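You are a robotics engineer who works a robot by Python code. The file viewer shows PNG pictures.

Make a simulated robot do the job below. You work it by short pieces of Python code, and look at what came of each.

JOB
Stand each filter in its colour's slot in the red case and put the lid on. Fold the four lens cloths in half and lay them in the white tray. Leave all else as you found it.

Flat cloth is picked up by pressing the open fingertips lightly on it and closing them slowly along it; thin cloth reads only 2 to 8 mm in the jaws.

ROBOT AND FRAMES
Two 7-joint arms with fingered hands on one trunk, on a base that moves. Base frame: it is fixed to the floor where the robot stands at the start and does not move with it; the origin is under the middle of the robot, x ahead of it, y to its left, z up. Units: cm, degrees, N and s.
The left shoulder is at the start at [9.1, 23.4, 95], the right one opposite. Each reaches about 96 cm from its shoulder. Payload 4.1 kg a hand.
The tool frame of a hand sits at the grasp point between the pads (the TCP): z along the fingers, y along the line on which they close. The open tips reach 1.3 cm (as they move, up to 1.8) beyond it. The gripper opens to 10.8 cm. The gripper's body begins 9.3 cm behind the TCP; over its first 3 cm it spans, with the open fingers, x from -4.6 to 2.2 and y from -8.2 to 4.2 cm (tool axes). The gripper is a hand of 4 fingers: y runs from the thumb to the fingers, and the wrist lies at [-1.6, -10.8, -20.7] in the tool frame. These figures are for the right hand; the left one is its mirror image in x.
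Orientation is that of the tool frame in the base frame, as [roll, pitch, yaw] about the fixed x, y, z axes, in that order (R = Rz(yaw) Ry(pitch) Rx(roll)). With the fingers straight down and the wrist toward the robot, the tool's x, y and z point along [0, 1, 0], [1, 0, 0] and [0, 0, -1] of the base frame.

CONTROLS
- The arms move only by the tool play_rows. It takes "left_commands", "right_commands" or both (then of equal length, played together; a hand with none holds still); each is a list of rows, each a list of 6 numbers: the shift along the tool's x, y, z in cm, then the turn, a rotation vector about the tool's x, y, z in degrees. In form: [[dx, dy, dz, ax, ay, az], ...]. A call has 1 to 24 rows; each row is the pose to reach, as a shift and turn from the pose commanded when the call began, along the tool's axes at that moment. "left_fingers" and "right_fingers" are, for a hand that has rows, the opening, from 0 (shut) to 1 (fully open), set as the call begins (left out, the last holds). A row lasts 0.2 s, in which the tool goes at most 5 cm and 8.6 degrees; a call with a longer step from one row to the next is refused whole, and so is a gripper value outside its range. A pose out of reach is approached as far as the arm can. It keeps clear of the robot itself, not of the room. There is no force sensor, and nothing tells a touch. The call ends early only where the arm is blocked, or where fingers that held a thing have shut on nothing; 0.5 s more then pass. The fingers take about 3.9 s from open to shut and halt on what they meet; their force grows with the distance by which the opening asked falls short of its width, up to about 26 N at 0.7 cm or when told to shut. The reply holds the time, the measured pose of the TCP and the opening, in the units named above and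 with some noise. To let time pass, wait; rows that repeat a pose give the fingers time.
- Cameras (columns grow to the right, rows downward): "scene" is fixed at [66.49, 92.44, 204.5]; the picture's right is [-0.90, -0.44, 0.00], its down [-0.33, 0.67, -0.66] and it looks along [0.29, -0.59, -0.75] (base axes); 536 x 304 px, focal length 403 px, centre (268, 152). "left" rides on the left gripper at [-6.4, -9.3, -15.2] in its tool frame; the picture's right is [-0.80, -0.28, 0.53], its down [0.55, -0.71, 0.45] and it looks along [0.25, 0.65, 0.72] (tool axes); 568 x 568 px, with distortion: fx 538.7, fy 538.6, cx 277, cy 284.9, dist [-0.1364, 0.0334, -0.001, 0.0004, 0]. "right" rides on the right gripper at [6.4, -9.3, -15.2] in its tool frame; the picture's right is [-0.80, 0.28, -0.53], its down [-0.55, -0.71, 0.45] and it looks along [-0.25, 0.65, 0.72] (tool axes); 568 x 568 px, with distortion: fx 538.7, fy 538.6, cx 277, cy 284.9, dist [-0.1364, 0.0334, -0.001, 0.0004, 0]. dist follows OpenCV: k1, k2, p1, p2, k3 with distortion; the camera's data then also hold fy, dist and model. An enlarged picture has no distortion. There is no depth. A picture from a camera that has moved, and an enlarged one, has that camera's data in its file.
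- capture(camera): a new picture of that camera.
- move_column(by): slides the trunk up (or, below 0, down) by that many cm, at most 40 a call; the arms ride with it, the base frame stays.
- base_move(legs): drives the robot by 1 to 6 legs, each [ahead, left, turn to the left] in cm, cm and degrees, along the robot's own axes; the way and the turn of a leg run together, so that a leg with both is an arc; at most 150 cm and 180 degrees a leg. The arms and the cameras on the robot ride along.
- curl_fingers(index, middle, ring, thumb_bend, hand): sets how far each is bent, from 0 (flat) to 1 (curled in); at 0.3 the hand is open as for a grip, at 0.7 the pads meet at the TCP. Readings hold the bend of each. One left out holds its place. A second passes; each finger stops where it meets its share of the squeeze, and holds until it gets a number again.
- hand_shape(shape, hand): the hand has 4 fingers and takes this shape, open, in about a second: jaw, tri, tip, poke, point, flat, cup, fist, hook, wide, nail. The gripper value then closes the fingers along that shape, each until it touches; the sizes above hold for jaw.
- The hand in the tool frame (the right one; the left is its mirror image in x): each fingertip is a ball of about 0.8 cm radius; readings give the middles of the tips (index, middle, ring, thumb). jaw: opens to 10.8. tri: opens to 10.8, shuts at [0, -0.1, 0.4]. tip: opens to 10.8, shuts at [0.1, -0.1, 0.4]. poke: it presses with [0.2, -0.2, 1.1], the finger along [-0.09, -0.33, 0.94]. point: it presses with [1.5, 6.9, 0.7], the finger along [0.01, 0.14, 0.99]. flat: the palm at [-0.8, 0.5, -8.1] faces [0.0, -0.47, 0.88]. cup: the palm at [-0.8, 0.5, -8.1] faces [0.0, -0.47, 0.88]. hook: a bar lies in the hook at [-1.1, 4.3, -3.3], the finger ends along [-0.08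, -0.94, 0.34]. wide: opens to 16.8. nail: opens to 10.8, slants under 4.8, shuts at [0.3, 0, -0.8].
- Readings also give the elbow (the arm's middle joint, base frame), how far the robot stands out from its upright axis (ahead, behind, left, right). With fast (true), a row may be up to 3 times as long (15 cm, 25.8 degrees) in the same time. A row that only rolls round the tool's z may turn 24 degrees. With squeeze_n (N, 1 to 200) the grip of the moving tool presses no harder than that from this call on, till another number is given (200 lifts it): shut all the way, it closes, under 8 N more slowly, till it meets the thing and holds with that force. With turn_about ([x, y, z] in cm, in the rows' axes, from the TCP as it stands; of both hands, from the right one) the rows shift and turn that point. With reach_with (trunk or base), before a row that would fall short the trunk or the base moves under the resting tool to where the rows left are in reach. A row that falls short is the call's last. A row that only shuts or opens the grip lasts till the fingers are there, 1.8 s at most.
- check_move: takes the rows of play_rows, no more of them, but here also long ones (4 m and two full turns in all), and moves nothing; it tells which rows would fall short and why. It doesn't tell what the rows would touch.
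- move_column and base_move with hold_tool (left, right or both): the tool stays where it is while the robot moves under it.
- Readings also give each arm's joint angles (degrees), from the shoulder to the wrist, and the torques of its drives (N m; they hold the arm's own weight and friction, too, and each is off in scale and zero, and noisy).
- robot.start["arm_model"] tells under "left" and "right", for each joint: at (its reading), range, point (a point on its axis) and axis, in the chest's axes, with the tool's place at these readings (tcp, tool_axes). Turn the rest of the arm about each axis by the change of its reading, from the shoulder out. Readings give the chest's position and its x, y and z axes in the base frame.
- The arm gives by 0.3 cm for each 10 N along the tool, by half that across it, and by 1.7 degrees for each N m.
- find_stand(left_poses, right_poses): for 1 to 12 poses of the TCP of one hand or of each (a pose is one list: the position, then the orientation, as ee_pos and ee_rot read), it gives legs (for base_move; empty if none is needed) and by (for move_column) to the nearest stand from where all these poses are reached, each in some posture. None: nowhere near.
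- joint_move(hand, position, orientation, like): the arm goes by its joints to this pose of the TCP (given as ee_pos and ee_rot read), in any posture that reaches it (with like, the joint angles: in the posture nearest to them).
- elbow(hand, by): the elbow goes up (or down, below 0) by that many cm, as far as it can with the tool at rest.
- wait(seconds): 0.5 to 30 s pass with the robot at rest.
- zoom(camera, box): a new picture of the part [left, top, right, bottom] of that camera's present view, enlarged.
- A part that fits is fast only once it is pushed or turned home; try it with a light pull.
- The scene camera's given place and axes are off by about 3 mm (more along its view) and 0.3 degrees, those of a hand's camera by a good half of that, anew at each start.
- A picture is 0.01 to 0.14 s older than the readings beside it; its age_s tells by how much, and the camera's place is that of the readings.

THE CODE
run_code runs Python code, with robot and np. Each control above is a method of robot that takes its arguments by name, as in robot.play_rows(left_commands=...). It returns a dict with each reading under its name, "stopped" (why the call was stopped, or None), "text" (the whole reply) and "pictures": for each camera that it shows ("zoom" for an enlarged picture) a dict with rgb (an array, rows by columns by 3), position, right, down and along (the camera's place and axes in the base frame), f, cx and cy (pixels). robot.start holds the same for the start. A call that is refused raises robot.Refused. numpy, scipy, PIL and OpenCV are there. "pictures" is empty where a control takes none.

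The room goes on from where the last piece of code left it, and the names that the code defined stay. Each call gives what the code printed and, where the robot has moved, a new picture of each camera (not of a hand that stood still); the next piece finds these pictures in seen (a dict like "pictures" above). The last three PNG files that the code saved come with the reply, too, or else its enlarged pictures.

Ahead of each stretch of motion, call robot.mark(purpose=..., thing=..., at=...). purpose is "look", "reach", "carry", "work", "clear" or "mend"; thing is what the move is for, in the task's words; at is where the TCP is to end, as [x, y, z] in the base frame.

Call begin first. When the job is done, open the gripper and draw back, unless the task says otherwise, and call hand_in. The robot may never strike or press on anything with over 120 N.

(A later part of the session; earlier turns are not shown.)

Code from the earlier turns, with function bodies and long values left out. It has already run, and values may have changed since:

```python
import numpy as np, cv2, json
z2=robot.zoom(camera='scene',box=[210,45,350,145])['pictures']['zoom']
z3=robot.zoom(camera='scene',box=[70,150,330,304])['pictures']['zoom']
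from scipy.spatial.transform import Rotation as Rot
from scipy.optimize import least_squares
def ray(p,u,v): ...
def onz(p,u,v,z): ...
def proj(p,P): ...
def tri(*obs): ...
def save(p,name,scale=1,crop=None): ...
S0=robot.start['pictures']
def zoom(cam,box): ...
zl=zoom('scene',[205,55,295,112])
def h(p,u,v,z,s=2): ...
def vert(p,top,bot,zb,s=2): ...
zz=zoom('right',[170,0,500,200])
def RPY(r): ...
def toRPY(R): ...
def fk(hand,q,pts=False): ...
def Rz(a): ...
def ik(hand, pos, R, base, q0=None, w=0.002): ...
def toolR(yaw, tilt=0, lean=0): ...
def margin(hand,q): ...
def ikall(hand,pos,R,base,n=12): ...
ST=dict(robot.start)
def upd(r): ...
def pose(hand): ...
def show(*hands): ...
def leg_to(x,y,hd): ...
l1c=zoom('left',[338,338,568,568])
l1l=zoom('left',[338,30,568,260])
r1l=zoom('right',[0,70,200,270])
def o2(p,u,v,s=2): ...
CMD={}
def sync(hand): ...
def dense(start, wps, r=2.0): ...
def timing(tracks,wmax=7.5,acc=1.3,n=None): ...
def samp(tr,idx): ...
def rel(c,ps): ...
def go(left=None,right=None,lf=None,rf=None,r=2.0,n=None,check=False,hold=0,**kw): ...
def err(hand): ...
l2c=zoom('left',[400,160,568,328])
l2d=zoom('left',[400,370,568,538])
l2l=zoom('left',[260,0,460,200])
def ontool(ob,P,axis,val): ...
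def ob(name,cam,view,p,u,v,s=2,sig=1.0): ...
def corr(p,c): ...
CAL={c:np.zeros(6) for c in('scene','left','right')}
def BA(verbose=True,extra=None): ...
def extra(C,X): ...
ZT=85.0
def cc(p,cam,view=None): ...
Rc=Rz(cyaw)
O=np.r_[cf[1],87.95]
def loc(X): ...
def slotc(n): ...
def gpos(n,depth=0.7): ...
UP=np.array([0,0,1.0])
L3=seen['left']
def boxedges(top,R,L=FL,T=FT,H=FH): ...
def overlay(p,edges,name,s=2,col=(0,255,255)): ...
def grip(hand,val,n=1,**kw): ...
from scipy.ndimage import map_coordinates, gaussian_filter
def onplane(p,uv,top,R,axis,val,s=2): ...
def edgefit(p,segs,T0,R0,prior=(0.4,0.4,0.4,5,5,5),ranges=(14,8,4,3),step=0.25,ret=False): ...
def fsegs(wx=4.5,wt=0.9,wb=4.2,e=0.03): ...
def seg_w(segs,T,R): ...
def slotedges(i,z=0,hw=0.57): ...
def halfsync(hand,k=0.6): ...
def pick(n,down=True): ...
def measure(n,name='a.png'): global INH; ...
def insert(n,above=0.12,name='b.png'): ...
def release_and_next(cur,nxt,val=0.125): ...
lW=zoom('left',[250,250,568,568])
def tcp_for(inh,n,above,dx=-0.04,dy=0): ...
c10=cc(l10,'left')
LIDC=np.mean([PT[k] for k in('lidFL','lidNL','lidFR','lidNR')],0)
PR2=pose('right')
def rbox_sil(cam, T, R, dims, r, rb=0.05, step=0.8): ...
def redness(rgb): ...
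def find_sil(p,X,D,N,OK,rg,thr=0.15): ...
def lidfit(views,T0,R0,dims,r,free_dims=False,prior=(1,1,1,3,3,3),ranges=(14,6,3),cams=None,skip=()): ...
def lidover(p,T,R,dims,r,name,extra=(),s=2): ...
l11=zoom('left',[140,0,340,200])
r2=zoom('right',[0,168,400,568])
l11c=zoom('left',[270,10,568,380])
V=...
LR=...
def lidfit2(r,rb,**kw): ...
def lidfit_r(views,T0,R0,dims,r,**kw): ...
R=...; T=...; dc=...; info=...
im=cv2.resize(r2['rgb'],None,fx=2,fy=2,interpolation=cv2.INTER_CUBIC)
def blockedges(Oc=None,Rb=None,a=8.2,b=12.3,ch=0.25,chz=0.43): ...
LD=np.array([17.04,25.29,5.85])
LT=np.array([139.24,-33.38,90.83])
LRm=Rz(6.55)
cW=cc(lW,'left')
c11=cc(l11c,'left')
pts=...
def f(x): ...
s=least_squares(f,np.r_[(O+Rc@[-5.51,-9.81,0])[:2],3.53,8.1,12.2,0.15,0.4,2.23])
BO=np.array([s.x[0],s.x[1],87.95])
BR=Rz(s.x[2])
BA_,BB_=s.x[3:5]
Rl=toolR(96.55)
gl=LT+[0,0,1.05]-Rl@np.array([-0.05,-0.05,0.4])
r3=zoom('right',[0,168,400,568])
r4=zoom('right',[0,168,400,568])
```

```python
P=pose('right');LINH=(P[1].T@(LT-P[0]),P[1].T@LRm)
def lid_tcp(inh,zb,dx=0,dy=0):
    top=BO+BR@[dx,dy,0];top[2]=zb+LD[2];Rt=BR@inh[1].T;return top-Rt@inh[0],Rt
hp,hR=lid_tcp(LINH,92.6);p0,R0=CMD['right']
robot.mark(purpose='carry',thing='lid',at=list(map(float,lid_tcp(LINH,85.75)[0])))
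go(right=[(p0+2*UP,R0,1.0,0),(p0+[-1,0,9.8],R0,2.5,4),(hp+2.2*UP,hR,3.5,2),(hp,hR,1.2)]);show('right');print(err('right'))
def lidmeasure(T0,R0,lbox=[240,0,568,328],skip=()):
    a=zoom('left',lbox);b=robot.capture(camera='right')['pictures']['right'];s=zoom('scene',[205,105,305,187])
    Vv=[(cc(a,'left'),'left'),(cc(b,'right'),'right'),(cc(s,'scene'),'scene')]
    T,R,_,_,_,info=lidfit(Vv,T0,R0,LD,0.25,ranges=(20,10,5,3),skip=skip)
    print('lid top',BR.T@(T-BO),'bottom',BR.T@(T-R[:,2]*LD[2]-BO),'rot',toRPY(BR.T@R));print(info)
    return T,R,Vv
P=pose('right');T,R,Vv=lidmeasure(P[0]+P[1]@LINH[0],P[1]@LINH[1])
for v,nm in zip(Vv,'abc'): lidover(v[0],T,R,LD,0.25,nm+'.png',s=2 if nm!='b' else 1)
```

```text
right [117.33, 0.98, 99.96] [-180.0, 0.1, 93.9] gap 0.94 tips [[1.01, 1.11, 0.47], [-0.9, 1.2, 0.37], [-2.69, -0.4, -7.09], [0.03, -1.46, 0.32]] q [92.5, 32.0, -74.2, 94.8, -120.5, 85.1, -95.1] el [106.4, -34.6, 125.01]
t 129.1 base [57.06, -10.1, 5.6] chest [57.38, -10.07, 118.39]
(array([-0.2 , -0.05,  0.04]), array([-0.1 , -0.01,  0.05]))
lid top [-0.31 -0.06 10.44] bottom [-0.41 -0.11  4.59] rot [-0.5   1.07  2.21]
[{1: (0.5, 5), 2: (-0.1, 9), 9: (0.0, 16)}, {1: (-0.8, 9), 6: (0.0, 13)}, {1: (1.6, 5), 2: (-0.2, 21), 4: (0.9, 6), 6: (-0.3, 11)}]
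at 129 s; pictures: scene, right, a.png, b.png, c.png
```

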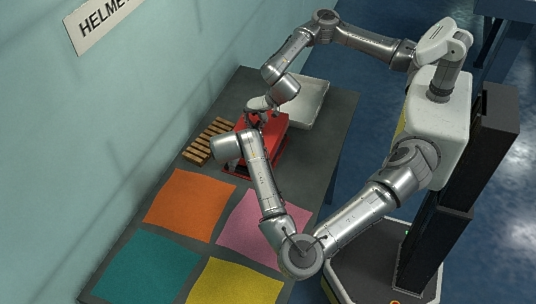

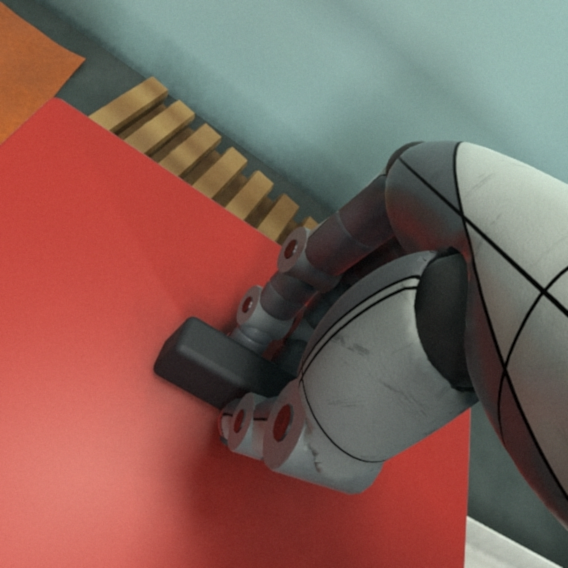

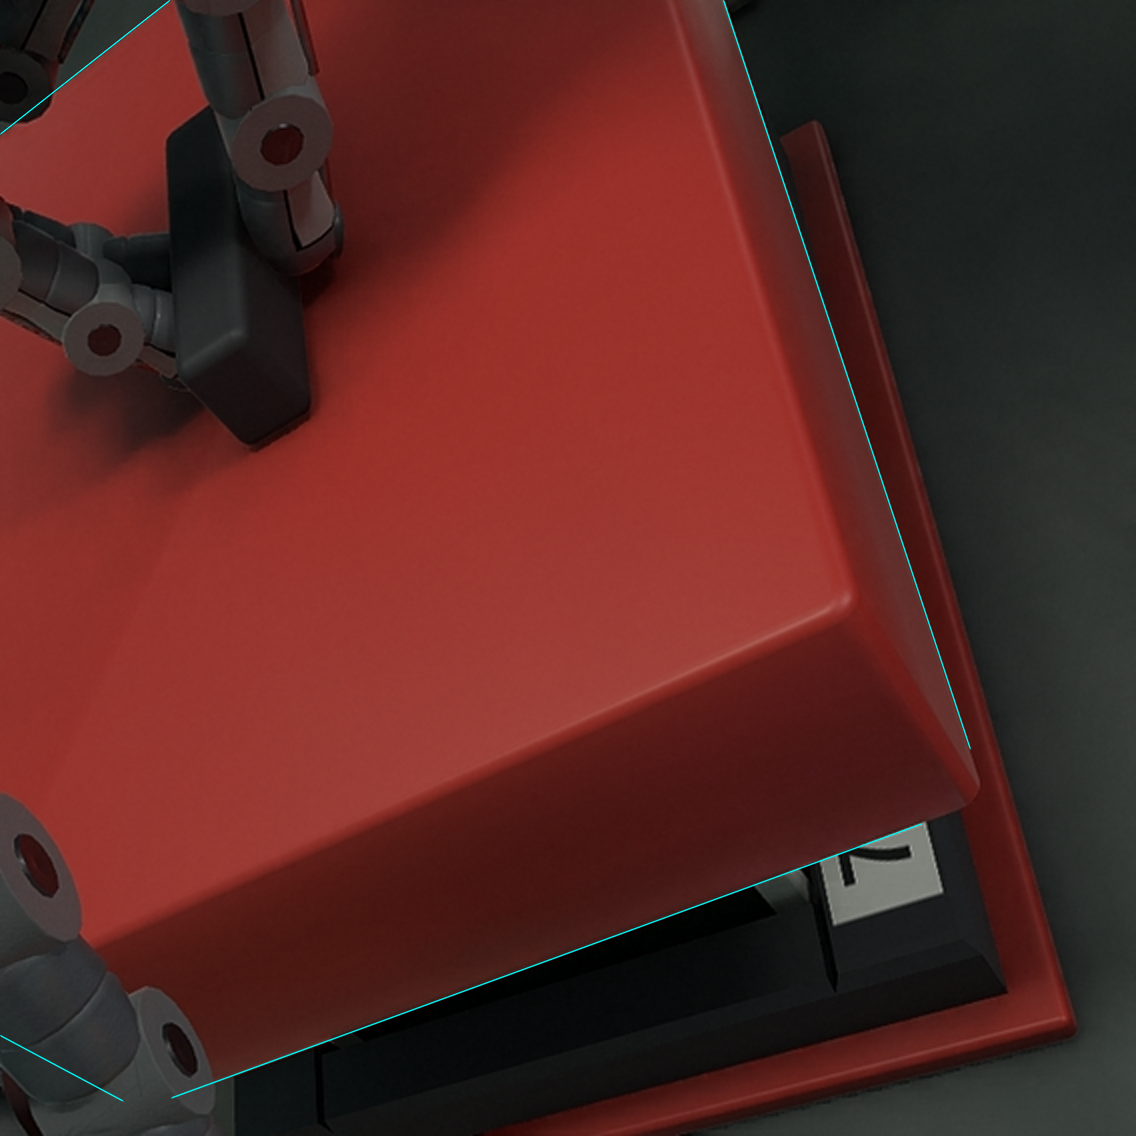

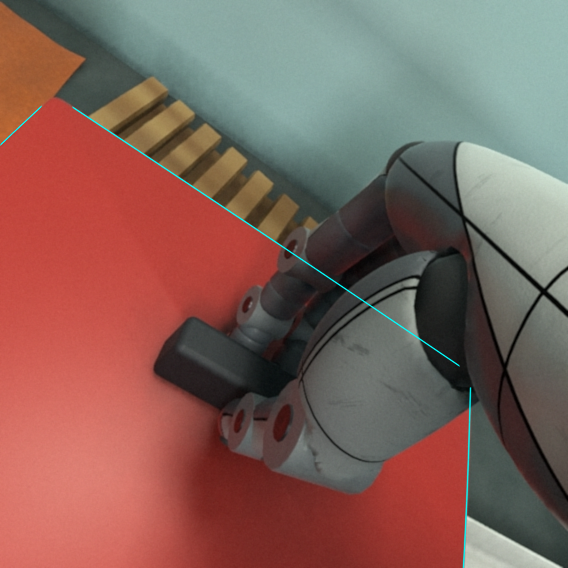

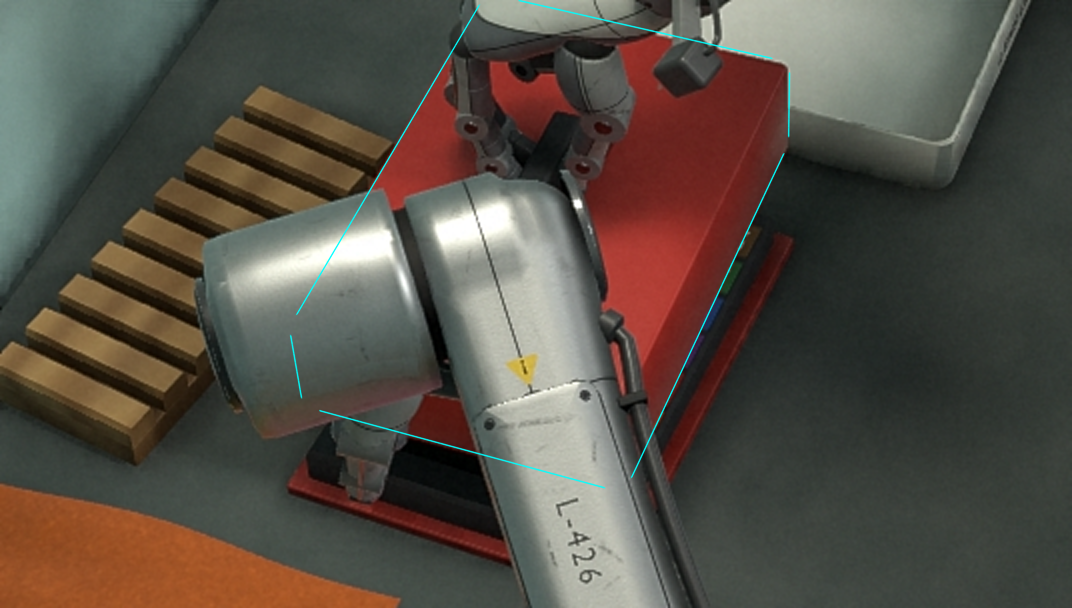

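```python
LINH=(P[1].T@(T-P[0]),P[1].T@R);sync('right')
a,Ra=lid_tcp(LINH,90.5);b,Rb=lid_tcp(LINH,88.55)
go(right=[(a,Ra,1.0,0.5),(b,Rb,0.8)]);show('right');print(err('right'))
P=pose('right');T,R,Vv=lidmeasure(P[0]+P[1]@LINH[0],P[1]@LINH[1],lbox=[220,10,568,380])
BE=blockedges(BO,BR,BA_,BB_,0.2,0.35)
for v,nm in zip(Vv,'abc'): lidover(v[0],T,R,LD,0.25,nm+'.png',s=2 if nm!='b' else 1,extra=[BE[i] for i in(2,3,10,11)] if nm!='b' else ())
```

```text
right [117.66, 0.97, 95.97] [178.7, -0.4, 91.8] gap 0.94 tips [[1.01, 1.11, 0.47], [-0.9, 1.2, 0.37], [-2.69, -0.4, -7.09], [0.03, -1.46, 0.32]] q [89.9, 30.3, -76.8, 95.0, -125.3, 84.1, -90.3] el [106.6, -34.1, 122.8]
t 130.8 base [57.06, -10.1, 5.6] chest [57.39, -10.07, 118.39]
(array([ 0.06, -0.06, -0.  ]), array([-0.03, -0.25,  0.11]))
lid top [ 0.08 -0.01  6.48] bottom [ 0.1  -0.04  0.63] rot [-0.23 -0.12 -0.11]
[{1: (4.9, 1), 2: (-0.4, 3), 6: (-0.5, 11), 9: (-0.1, 17)}, {1: (-0.1, 9), 6: (-0.3, 13), 7: (0.6, 3)}, {1: (1.5, 6), 2: (-0.5, 19), 4: (0.6, 8), 6: (-0.0, 9), 9: (-1.0, 9), 11: (-0.0, 1)}]
at 131 s; pictures: scene, right, a.png, b.png, c.png
```

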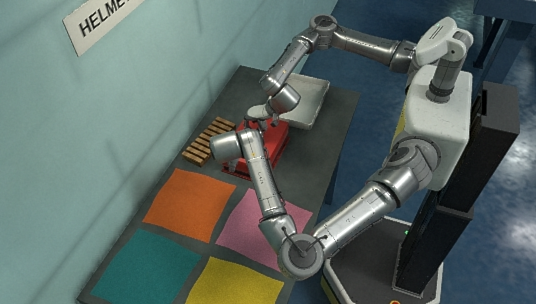

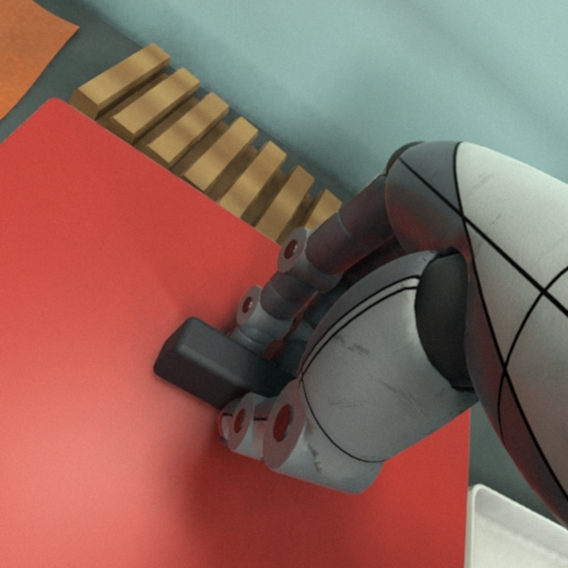

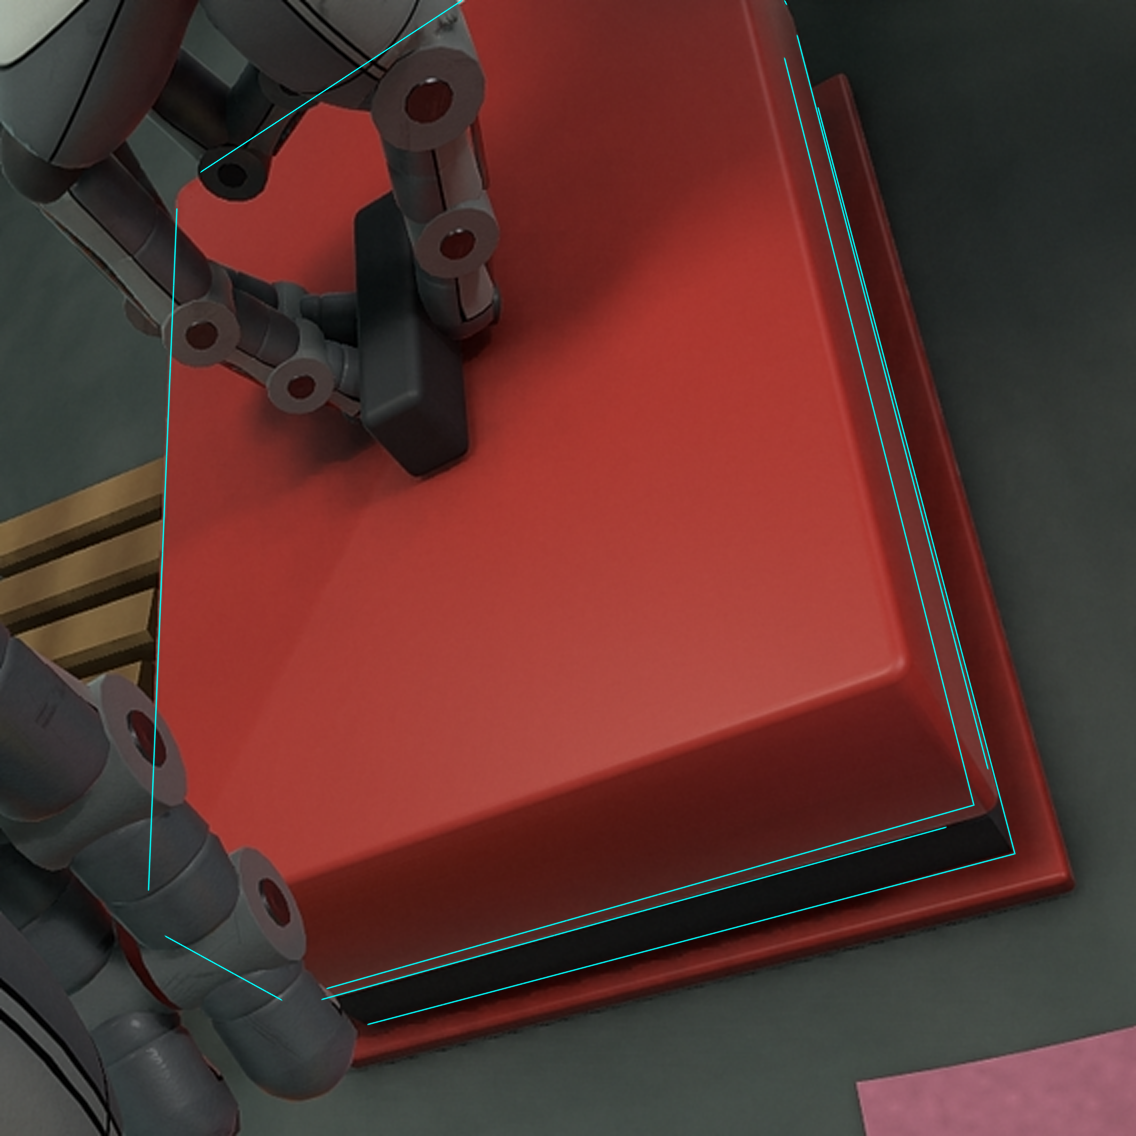

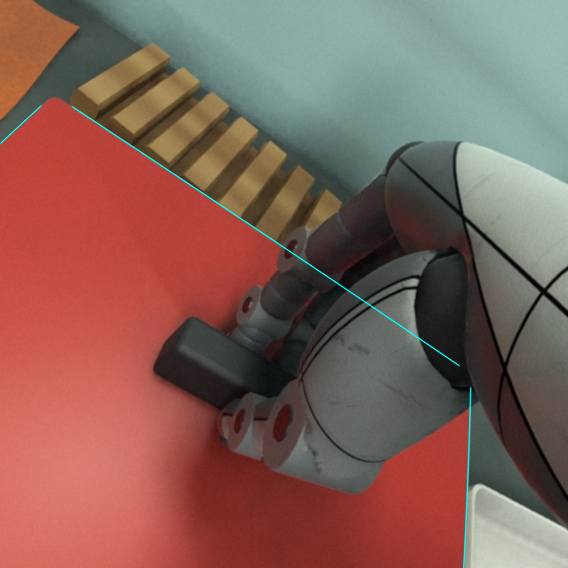

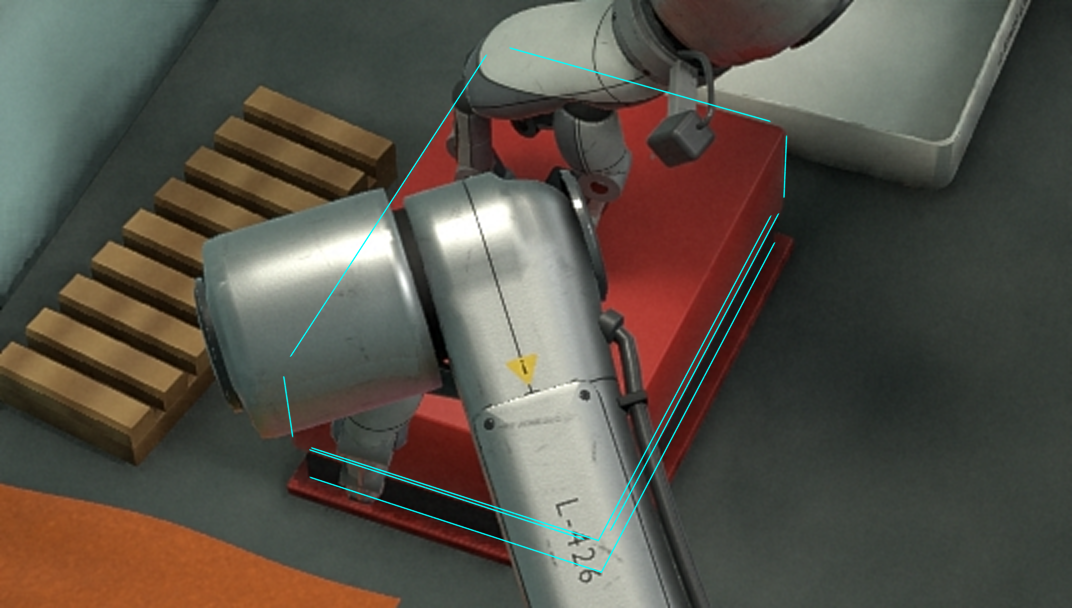

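```python
LINH=(P[1].T@(T-P[0]),P[1].T@R);sync('right')
a,Ra=lid_tcp(LINH,88.15);b,Rb=lid_tcp(LINH,85.7)
robot.mark(purpose='work',thing='lid',at=list(map(float,b)))
go(right=[(a,Ra,0.3,0.1),(b,Rb,0.45)]);show('right');print(err('right'),ST['right_joint torques'])
P=pose('right');T,R,Vv=lidmeasure(P[0]+P[1]@LINH[0],P[1]@LINH[1],lbox=[220,10,568,380])
print('in hand shift',T-(P[0]+P[1]@LINH[0]),'top z',T[2])
save(Vv[0][0],'a.png',2);save(Vv[2][0],'c.png',2)
```

```text
right [117.6, 1.02, 93.13] [178.9, -0.7, 91.8] gap 0.94 tips [[1.01, 1.11, 0.47], [-0.9, 1.2, 0.37], [-2.69, -0.4, -7.09], [0.03, -1.46, 0.32]] q [87.8, 29.4, -78.3, 94.7, -127.6, 82.5, -89.0] el [106.7, -33.9, 121.1]
t 132.9 base [57.06, -10.1, 5.6] chest [57.37, -10.08, 118.4]
(array([0.02, 0.05, 0.04]), array([ 0.08,  0.07, -0.11])) [23.15, 4.94, 9.33, 1.23, 0.23, -0.05, 0.05]
lid top [-0.6   1.18  4.44] bottom [-0.6   1.01 -1.41] rot [-1.67 -0.   -0.18]
[{2: (-0.1, 26), 6: (-0.7, 10), 9: (-0.0, 17)}, {1: (-0.0, 9), 6: (0.7, 9)}, {1: (0.3, 5), 2: (-0.9, 2), 4: (3.2, 3), 6: (-1.8, 3), 9: (0.0, 13), 11: (0.7, 5)}]
in hand shift [-0.69  1.09  0.8 ] top z 92.39159641039845
at 133 s; pictures: scene, right, a.png, c.png
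```

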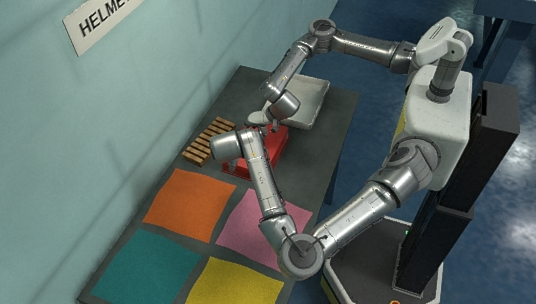

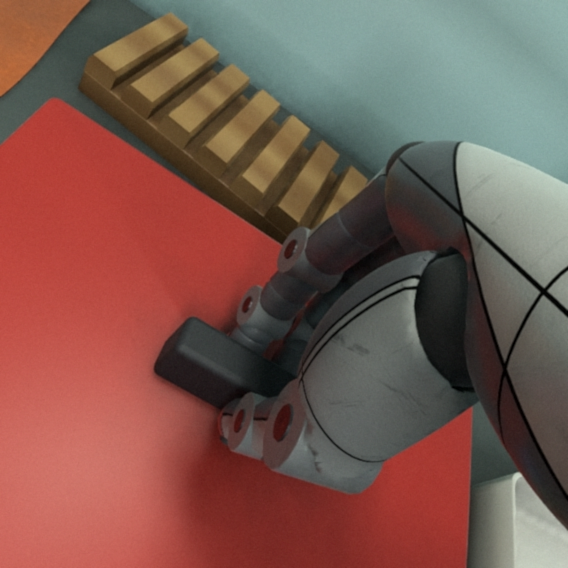

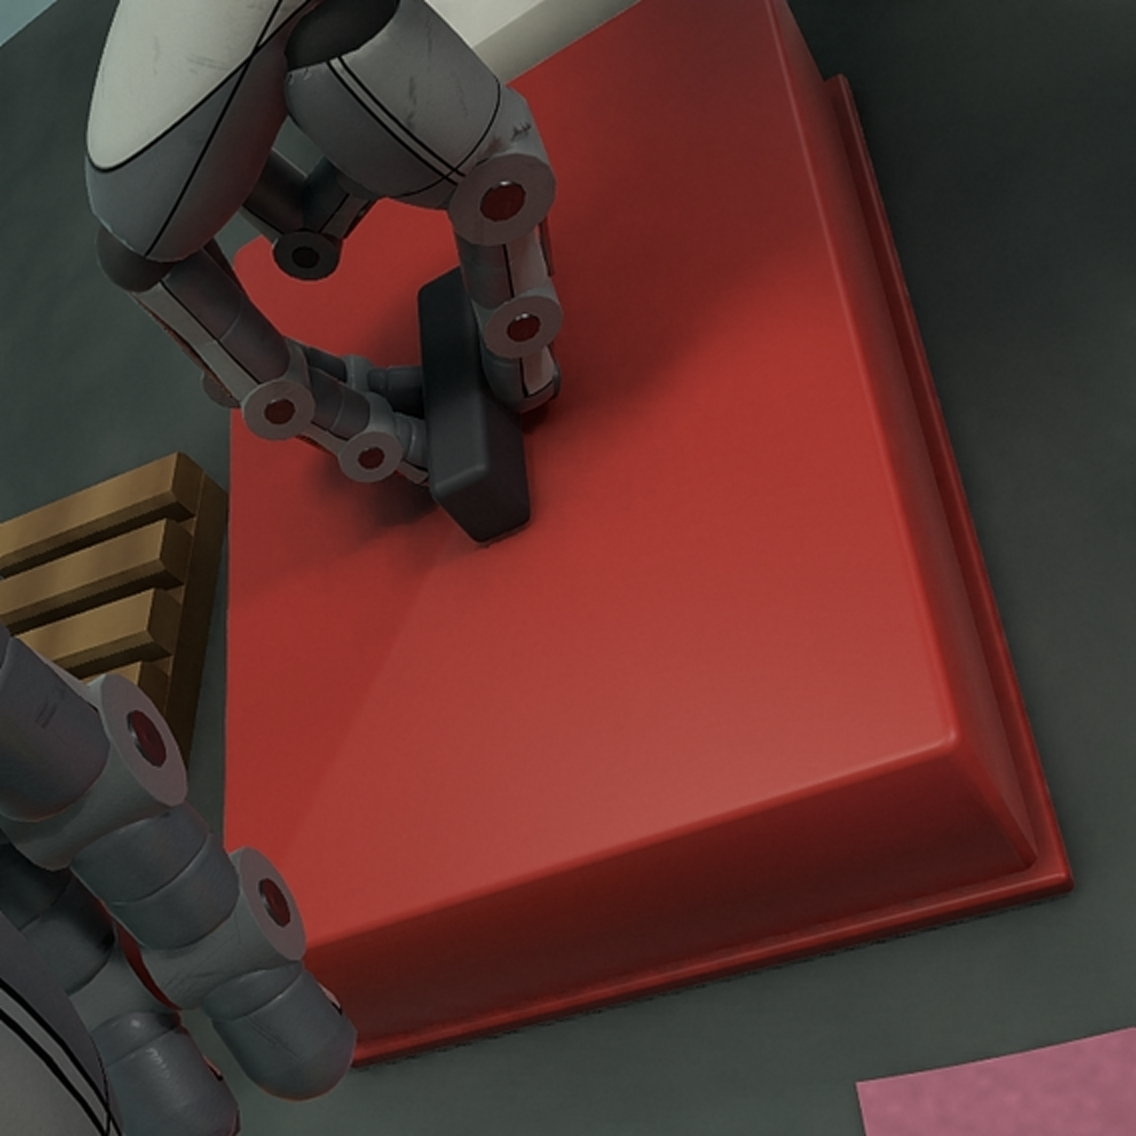

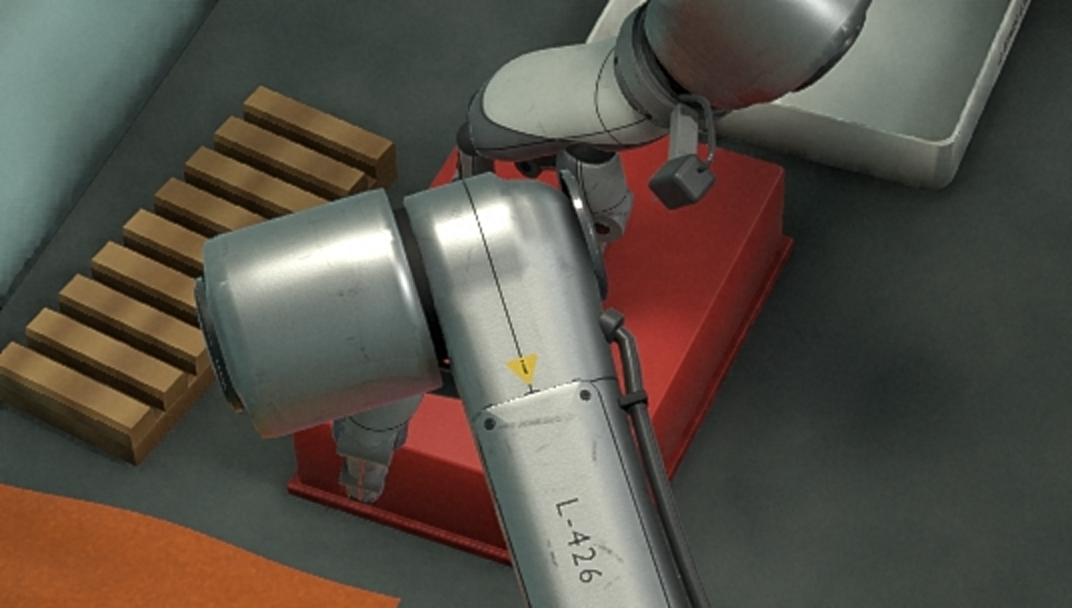

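```python
Vb=Vv;pb=pose('right');tq0=np.array(ST['right_joint torques'])
c0=CMD['right']
go(right=[(c0[0]-0.8*UP,c0[1],0.25)],hold=2);show('right');print(err('right'),np.array(ST['right_joint torques'])-tq0)
a=zoom('left',[220,10,568,380]);save(a,'a.png',2)
T0=pb[0]+pb[1]@LINH[0];R0=pb[1]@LINH[1]
lidover(cc(a,'left'),T0,R0,LD,0.25,'a.png')
e=zoom('left',[473,240,568,335]);save(np.clip(e['rgb']*1.8,0,255).astype(np.uint8),'b.png',1.5)
```

```text
right [117.59, 1.03, 93.02] [178.7, -0.9, 91.7] gap 1.04 tips [[1.01, 1.11, 0.47], [-0.9, 1.2, 0.37], [-2.69, -0.4, -7.09], [-0.04, -1.49, 0.18]] q [87.6, 29.3, -78.5, 94.5, -127.9, 82.2, -88.9] el [106.7, -33.9, 121.0]
t 134.6 base [57.06, -10.1, 5.6] chest [57.21, -10.14, 118.4]
(array([0.01, 0.06, 0.73]), array([ 0.28, -0.12, -0.21])) [-6.95 -2.01 -5.1   0.35  0.85 -0.14 -0.16]
at 135 s; pictures: scene, a.png, b.png
```

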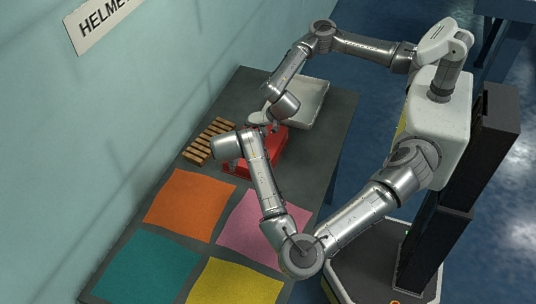

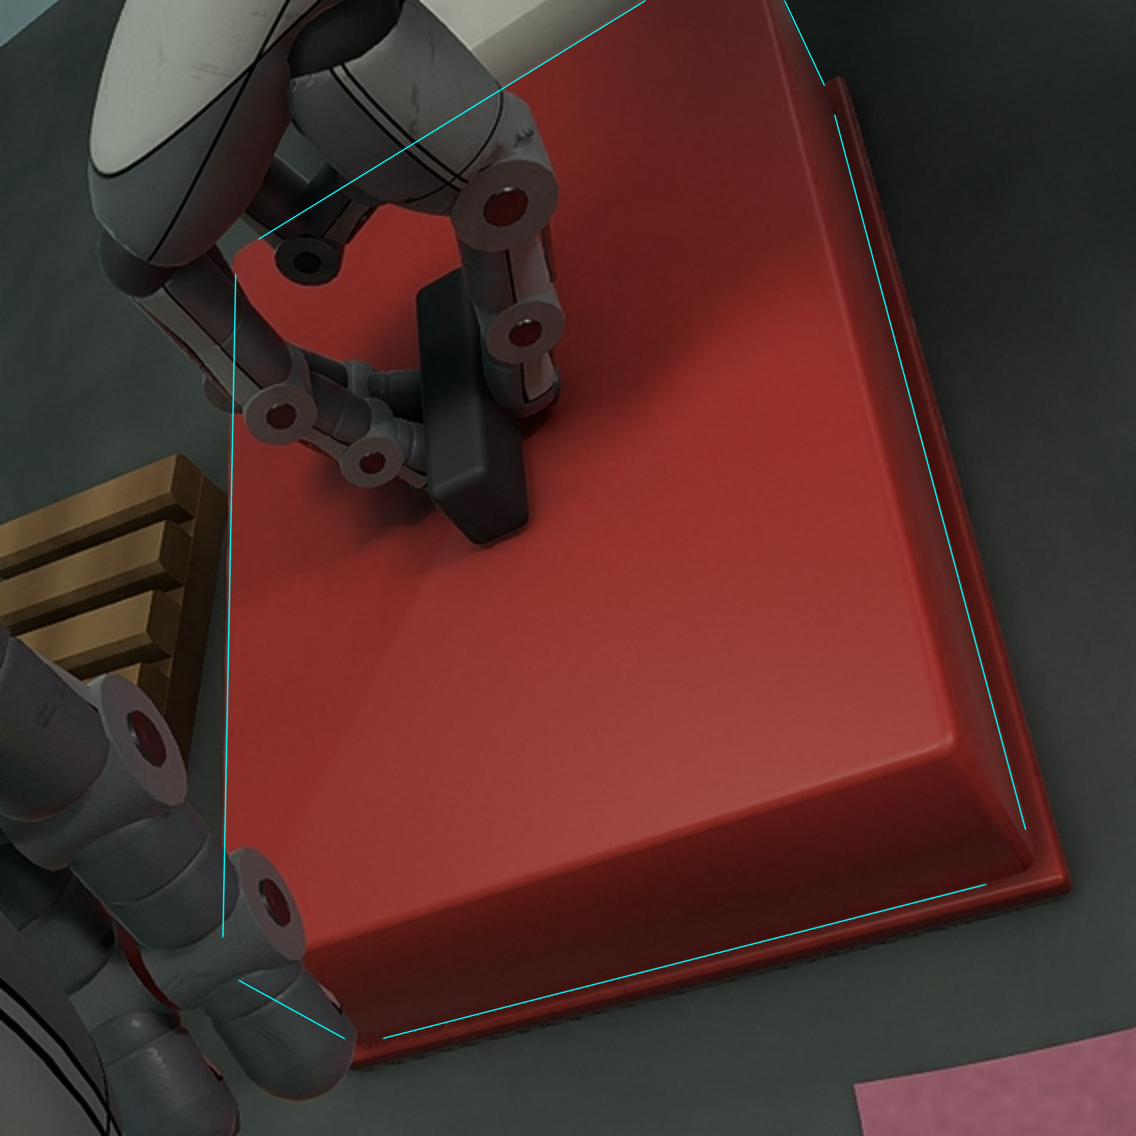

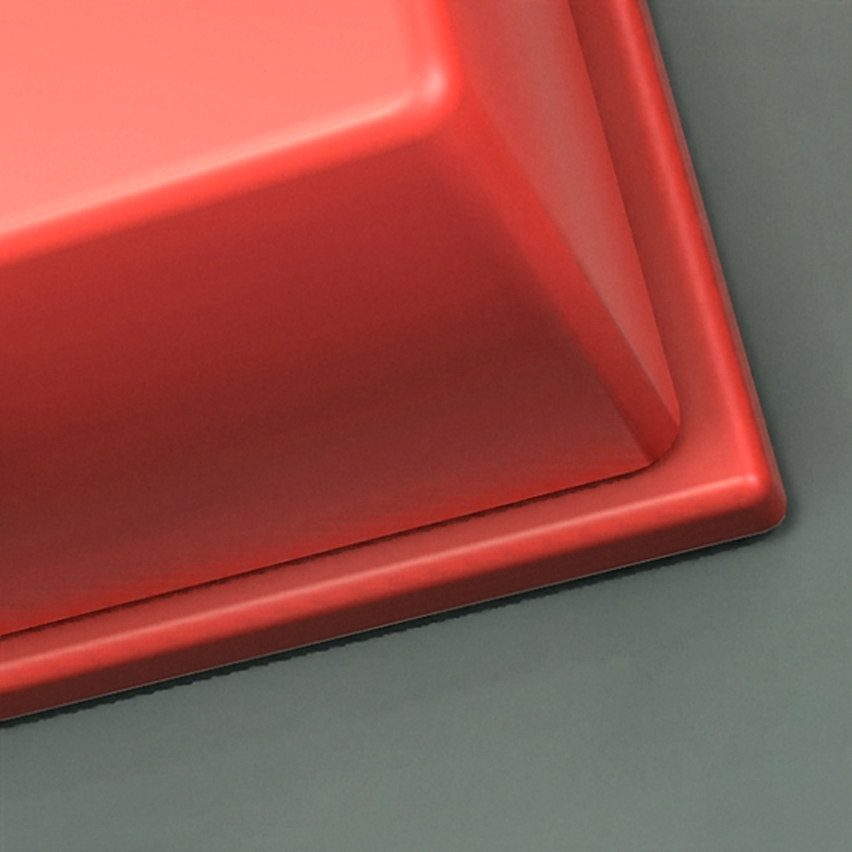

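```python
go(right=[(c0[0]+0.4*UP,c0[1],0.35)],hold=1);show('right');print(err('right'),np.array(ST['right_joint torques'])-tq0)
e2=zoom('left',[473,240,568,335]);save(np.clip(e2['rgb']*1.8,0,255).astype(np.uint8),'b.png',1.5)
```

```text
right [117.59, 1.04, 93.46] [178.9, -0.7, 91.8] gap 1.01 tips [[1.01, 1.11, 0.47], [-0.9, 1.2, 0.37], [-2.69, -0.4, -7.09], [-0.07, -1.55, 0.3]] q [88.1, 29.6, -78.2, 94.7, -127.1, 82.5, -89.1] el [106.7, -33.9, 121.4]
t 136.1 base [57.06, -10.09, 5.6] chest [57.39, -10.06, 118.39]
(array([ 0.01,  0.07, -0.03]), array([ 0.08,  0.07, -0.11])) [ 2.76  1.76  1.48 -0.92 -0.62  0.05  0.  ]
at 136 s; pictures: scene, right, b.png
```

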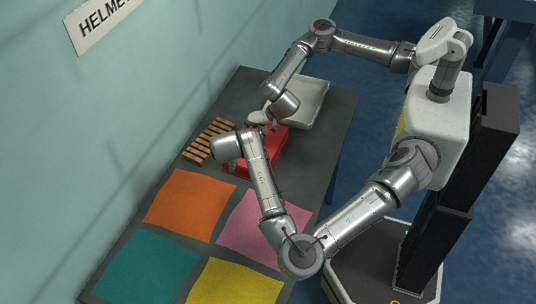

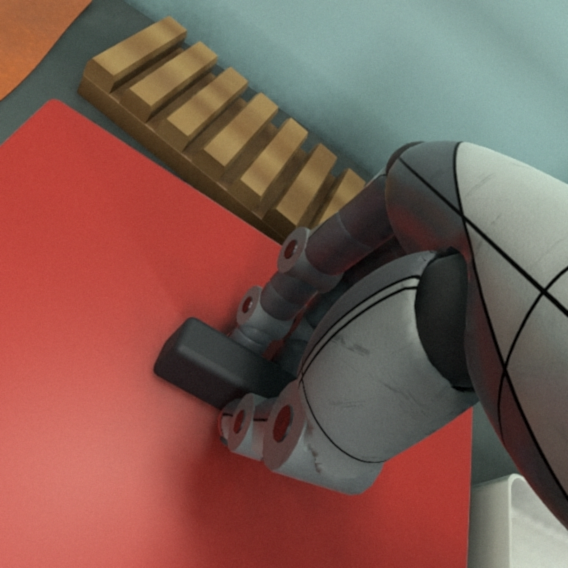

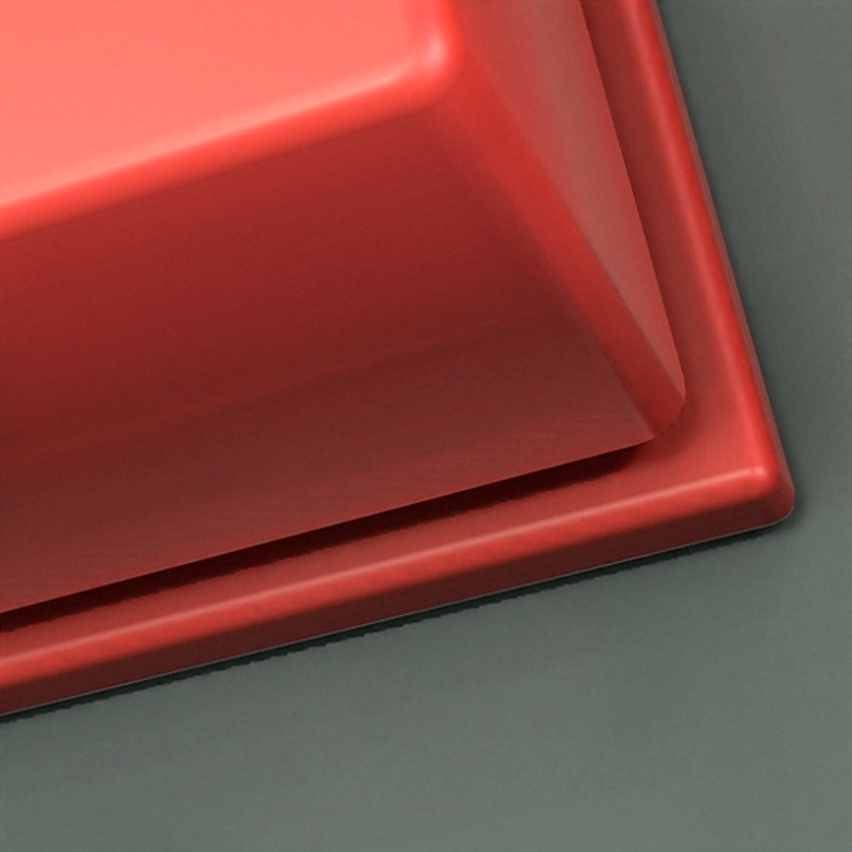

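```python
go(right=[(c0[0]-1.7*UP,c0[1],0.4)],hold=2);show('right');print(err('right'),np.array(ST['right_joint torques'])-tq0)
e3=zoom('left',[473,240,568,335]);save(np.clip(e3['rgb']*1.8,0,255).astype(np.uint8),'b.png',1.5)
```

```text
right [117.58, 1.04, 92.81] [178.6, -1.0, 91.8] gap 1.3 tips [[0.88, 1.08, 0.3], [-0.93, 1.25, 0.31], [-2.69, -0.4, -7.09], [0.02, -1.54, 0.14]] q [87.4, 29.2, -78.7, 94.2, -128.0, 81.7, -88.9] el [106.7, -33.9, 120.8]
t 138.2 base [57.06, -10.1, 5.6] chest [57.02, -10.19, 118.41]
(array([-0.  ,  0.07,  1.42]), array([ 0.39, -0.22, -0.12])) [-13.57  -3.36 -10.14  -0.18   1.52  -0.18  -0.24]
at 138 s; pictures: scene, right, b.png
```

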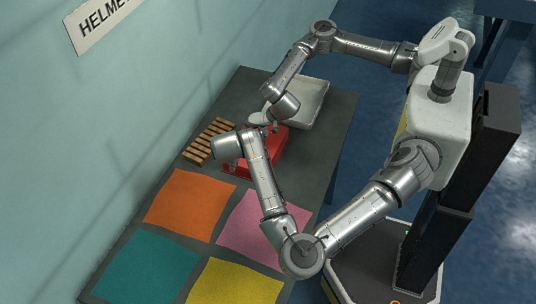

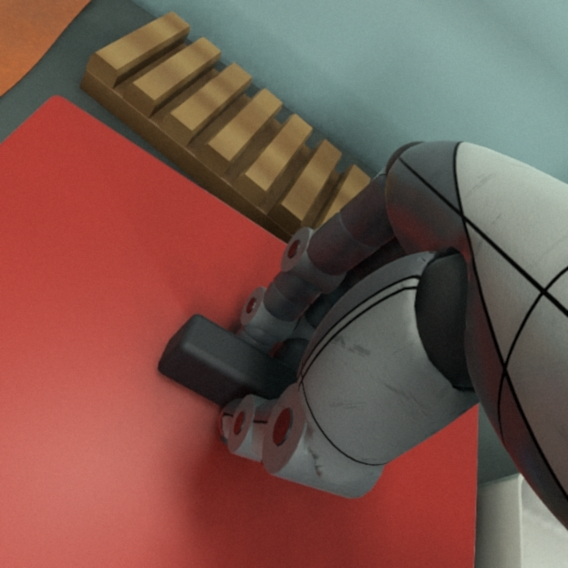

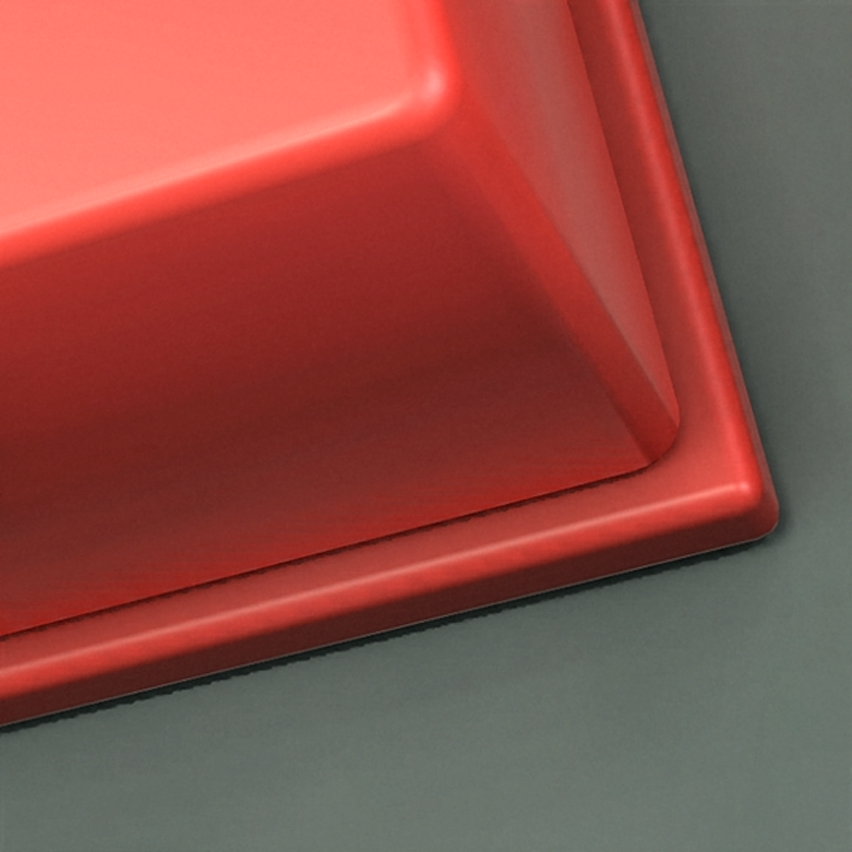

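```python
robot.mark(purpose='clear',thing='lid',at=list(map(float,c0[0]+7*UP)))
go(right=[(c0[0]-0.15*UP,c0[1],0.8)])
grip('right',0.3)
go(right=[(c0[0]+2.5*UP,c0[1],1.5,0),(c0[0]+[-1,-1,7.5],toolR(93),3.0)],rf=0.37);show('right');print(err('right'))
sc=cc(z3,'scene')
def topview(p,x0,x1,y0,y1,z=85.1,res=10):
    xs=np.arange(x1,x0,-1/res);ys=np.arange(y1,y0,-1/res);Y,X=np.meshgrid(ys,xs)
    W=np.stack([X.ravel(),Y.ravel(),np.full(X.size,z)],1);uv=proj(p,W).astype(np.float32)
    Xc=W-p['position'];bad=np.hypot(Xc@p['right'],Xc@p['down'])>0.95*(Xc@p['along']);uv[bad]=-10
    return cv2.remap(np.ascontiguousarray(p['rgb']),uv[:,0].reshape(X.shape),uv[:,1].reshape(X.shape),cv2.INTER_CUBIC)
def grid(im,x1,y1,res=10,st=10):
    im=im.copy()
    for x in range(int(x1),int(x1-im.shape[0]/res),-1):
        if x%st==0: cv2.line(im,(0,int((x1-x)*res)),(im.shape[1],int((x1-x)*res)),(255,255,255),1);cv2.putText(im,str(x),(2,int((x1-x)*res)-2),0,0.4,(255,255,255))
    for y in range(int(y1),int(y1-im.shape[1]/res),-1):
        if y%st==0: cv2.line(im,(int((y1-y)*res),0),(int((y1-y)*res),im.shape[0]),(255,255,255),1);cv2.putText(im,str(y),(int((y1-y)*res)+2,12),0,0.4,(255,255,255))
    return im
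save(grid(topview(sc,78,148,8,80,res=12),148,80,12),'a.png')
s2=cc(z2,'scene')
save(grid(topview(s2,95,135,-56,-12,z=88.2,res=16),135,-12,16),'b.png')
print('table',[h(cc(S0['scene'],'scene'),*uv,ZT,1) for uv in [(360,92),(288,302),(78,300),(218,97)]])
a=zoom('left',[220,10,568,380]);save(a,'c.png',1.5)
```

```text
right [116.56, 0.02, 100.58] [-179.9, -0.1, 92.9] gap 4.07 tips [[0.93, 2.84, 0.45], [-0.99, 2.73, 0.35], [-2.71, -0.79, -5.93], [-0.28, -2.78, 0.32]] q [92.8, 33.4, -73.9, 97.2, -119.8, 86.3, -93.3] el [106.3, -35.5, 125.5]
t 142.7 base [57.06, -10.1, 5.6] chest [57.35, -10.07, 118.4]
(array([-0.02,  0.05, -0.01]), array([ 0.09,  0.11, -0.1 ]))
table [array([ 92.3 , -52.66,  85.  ]), array([82.43, 49.11, 85.  ]), array([139.37,  76.06,  85.  ]), array([148.91, -21.87,  85.  ])]
at 143 s; pictures: scene, right, a.png, b.png, c.png
```

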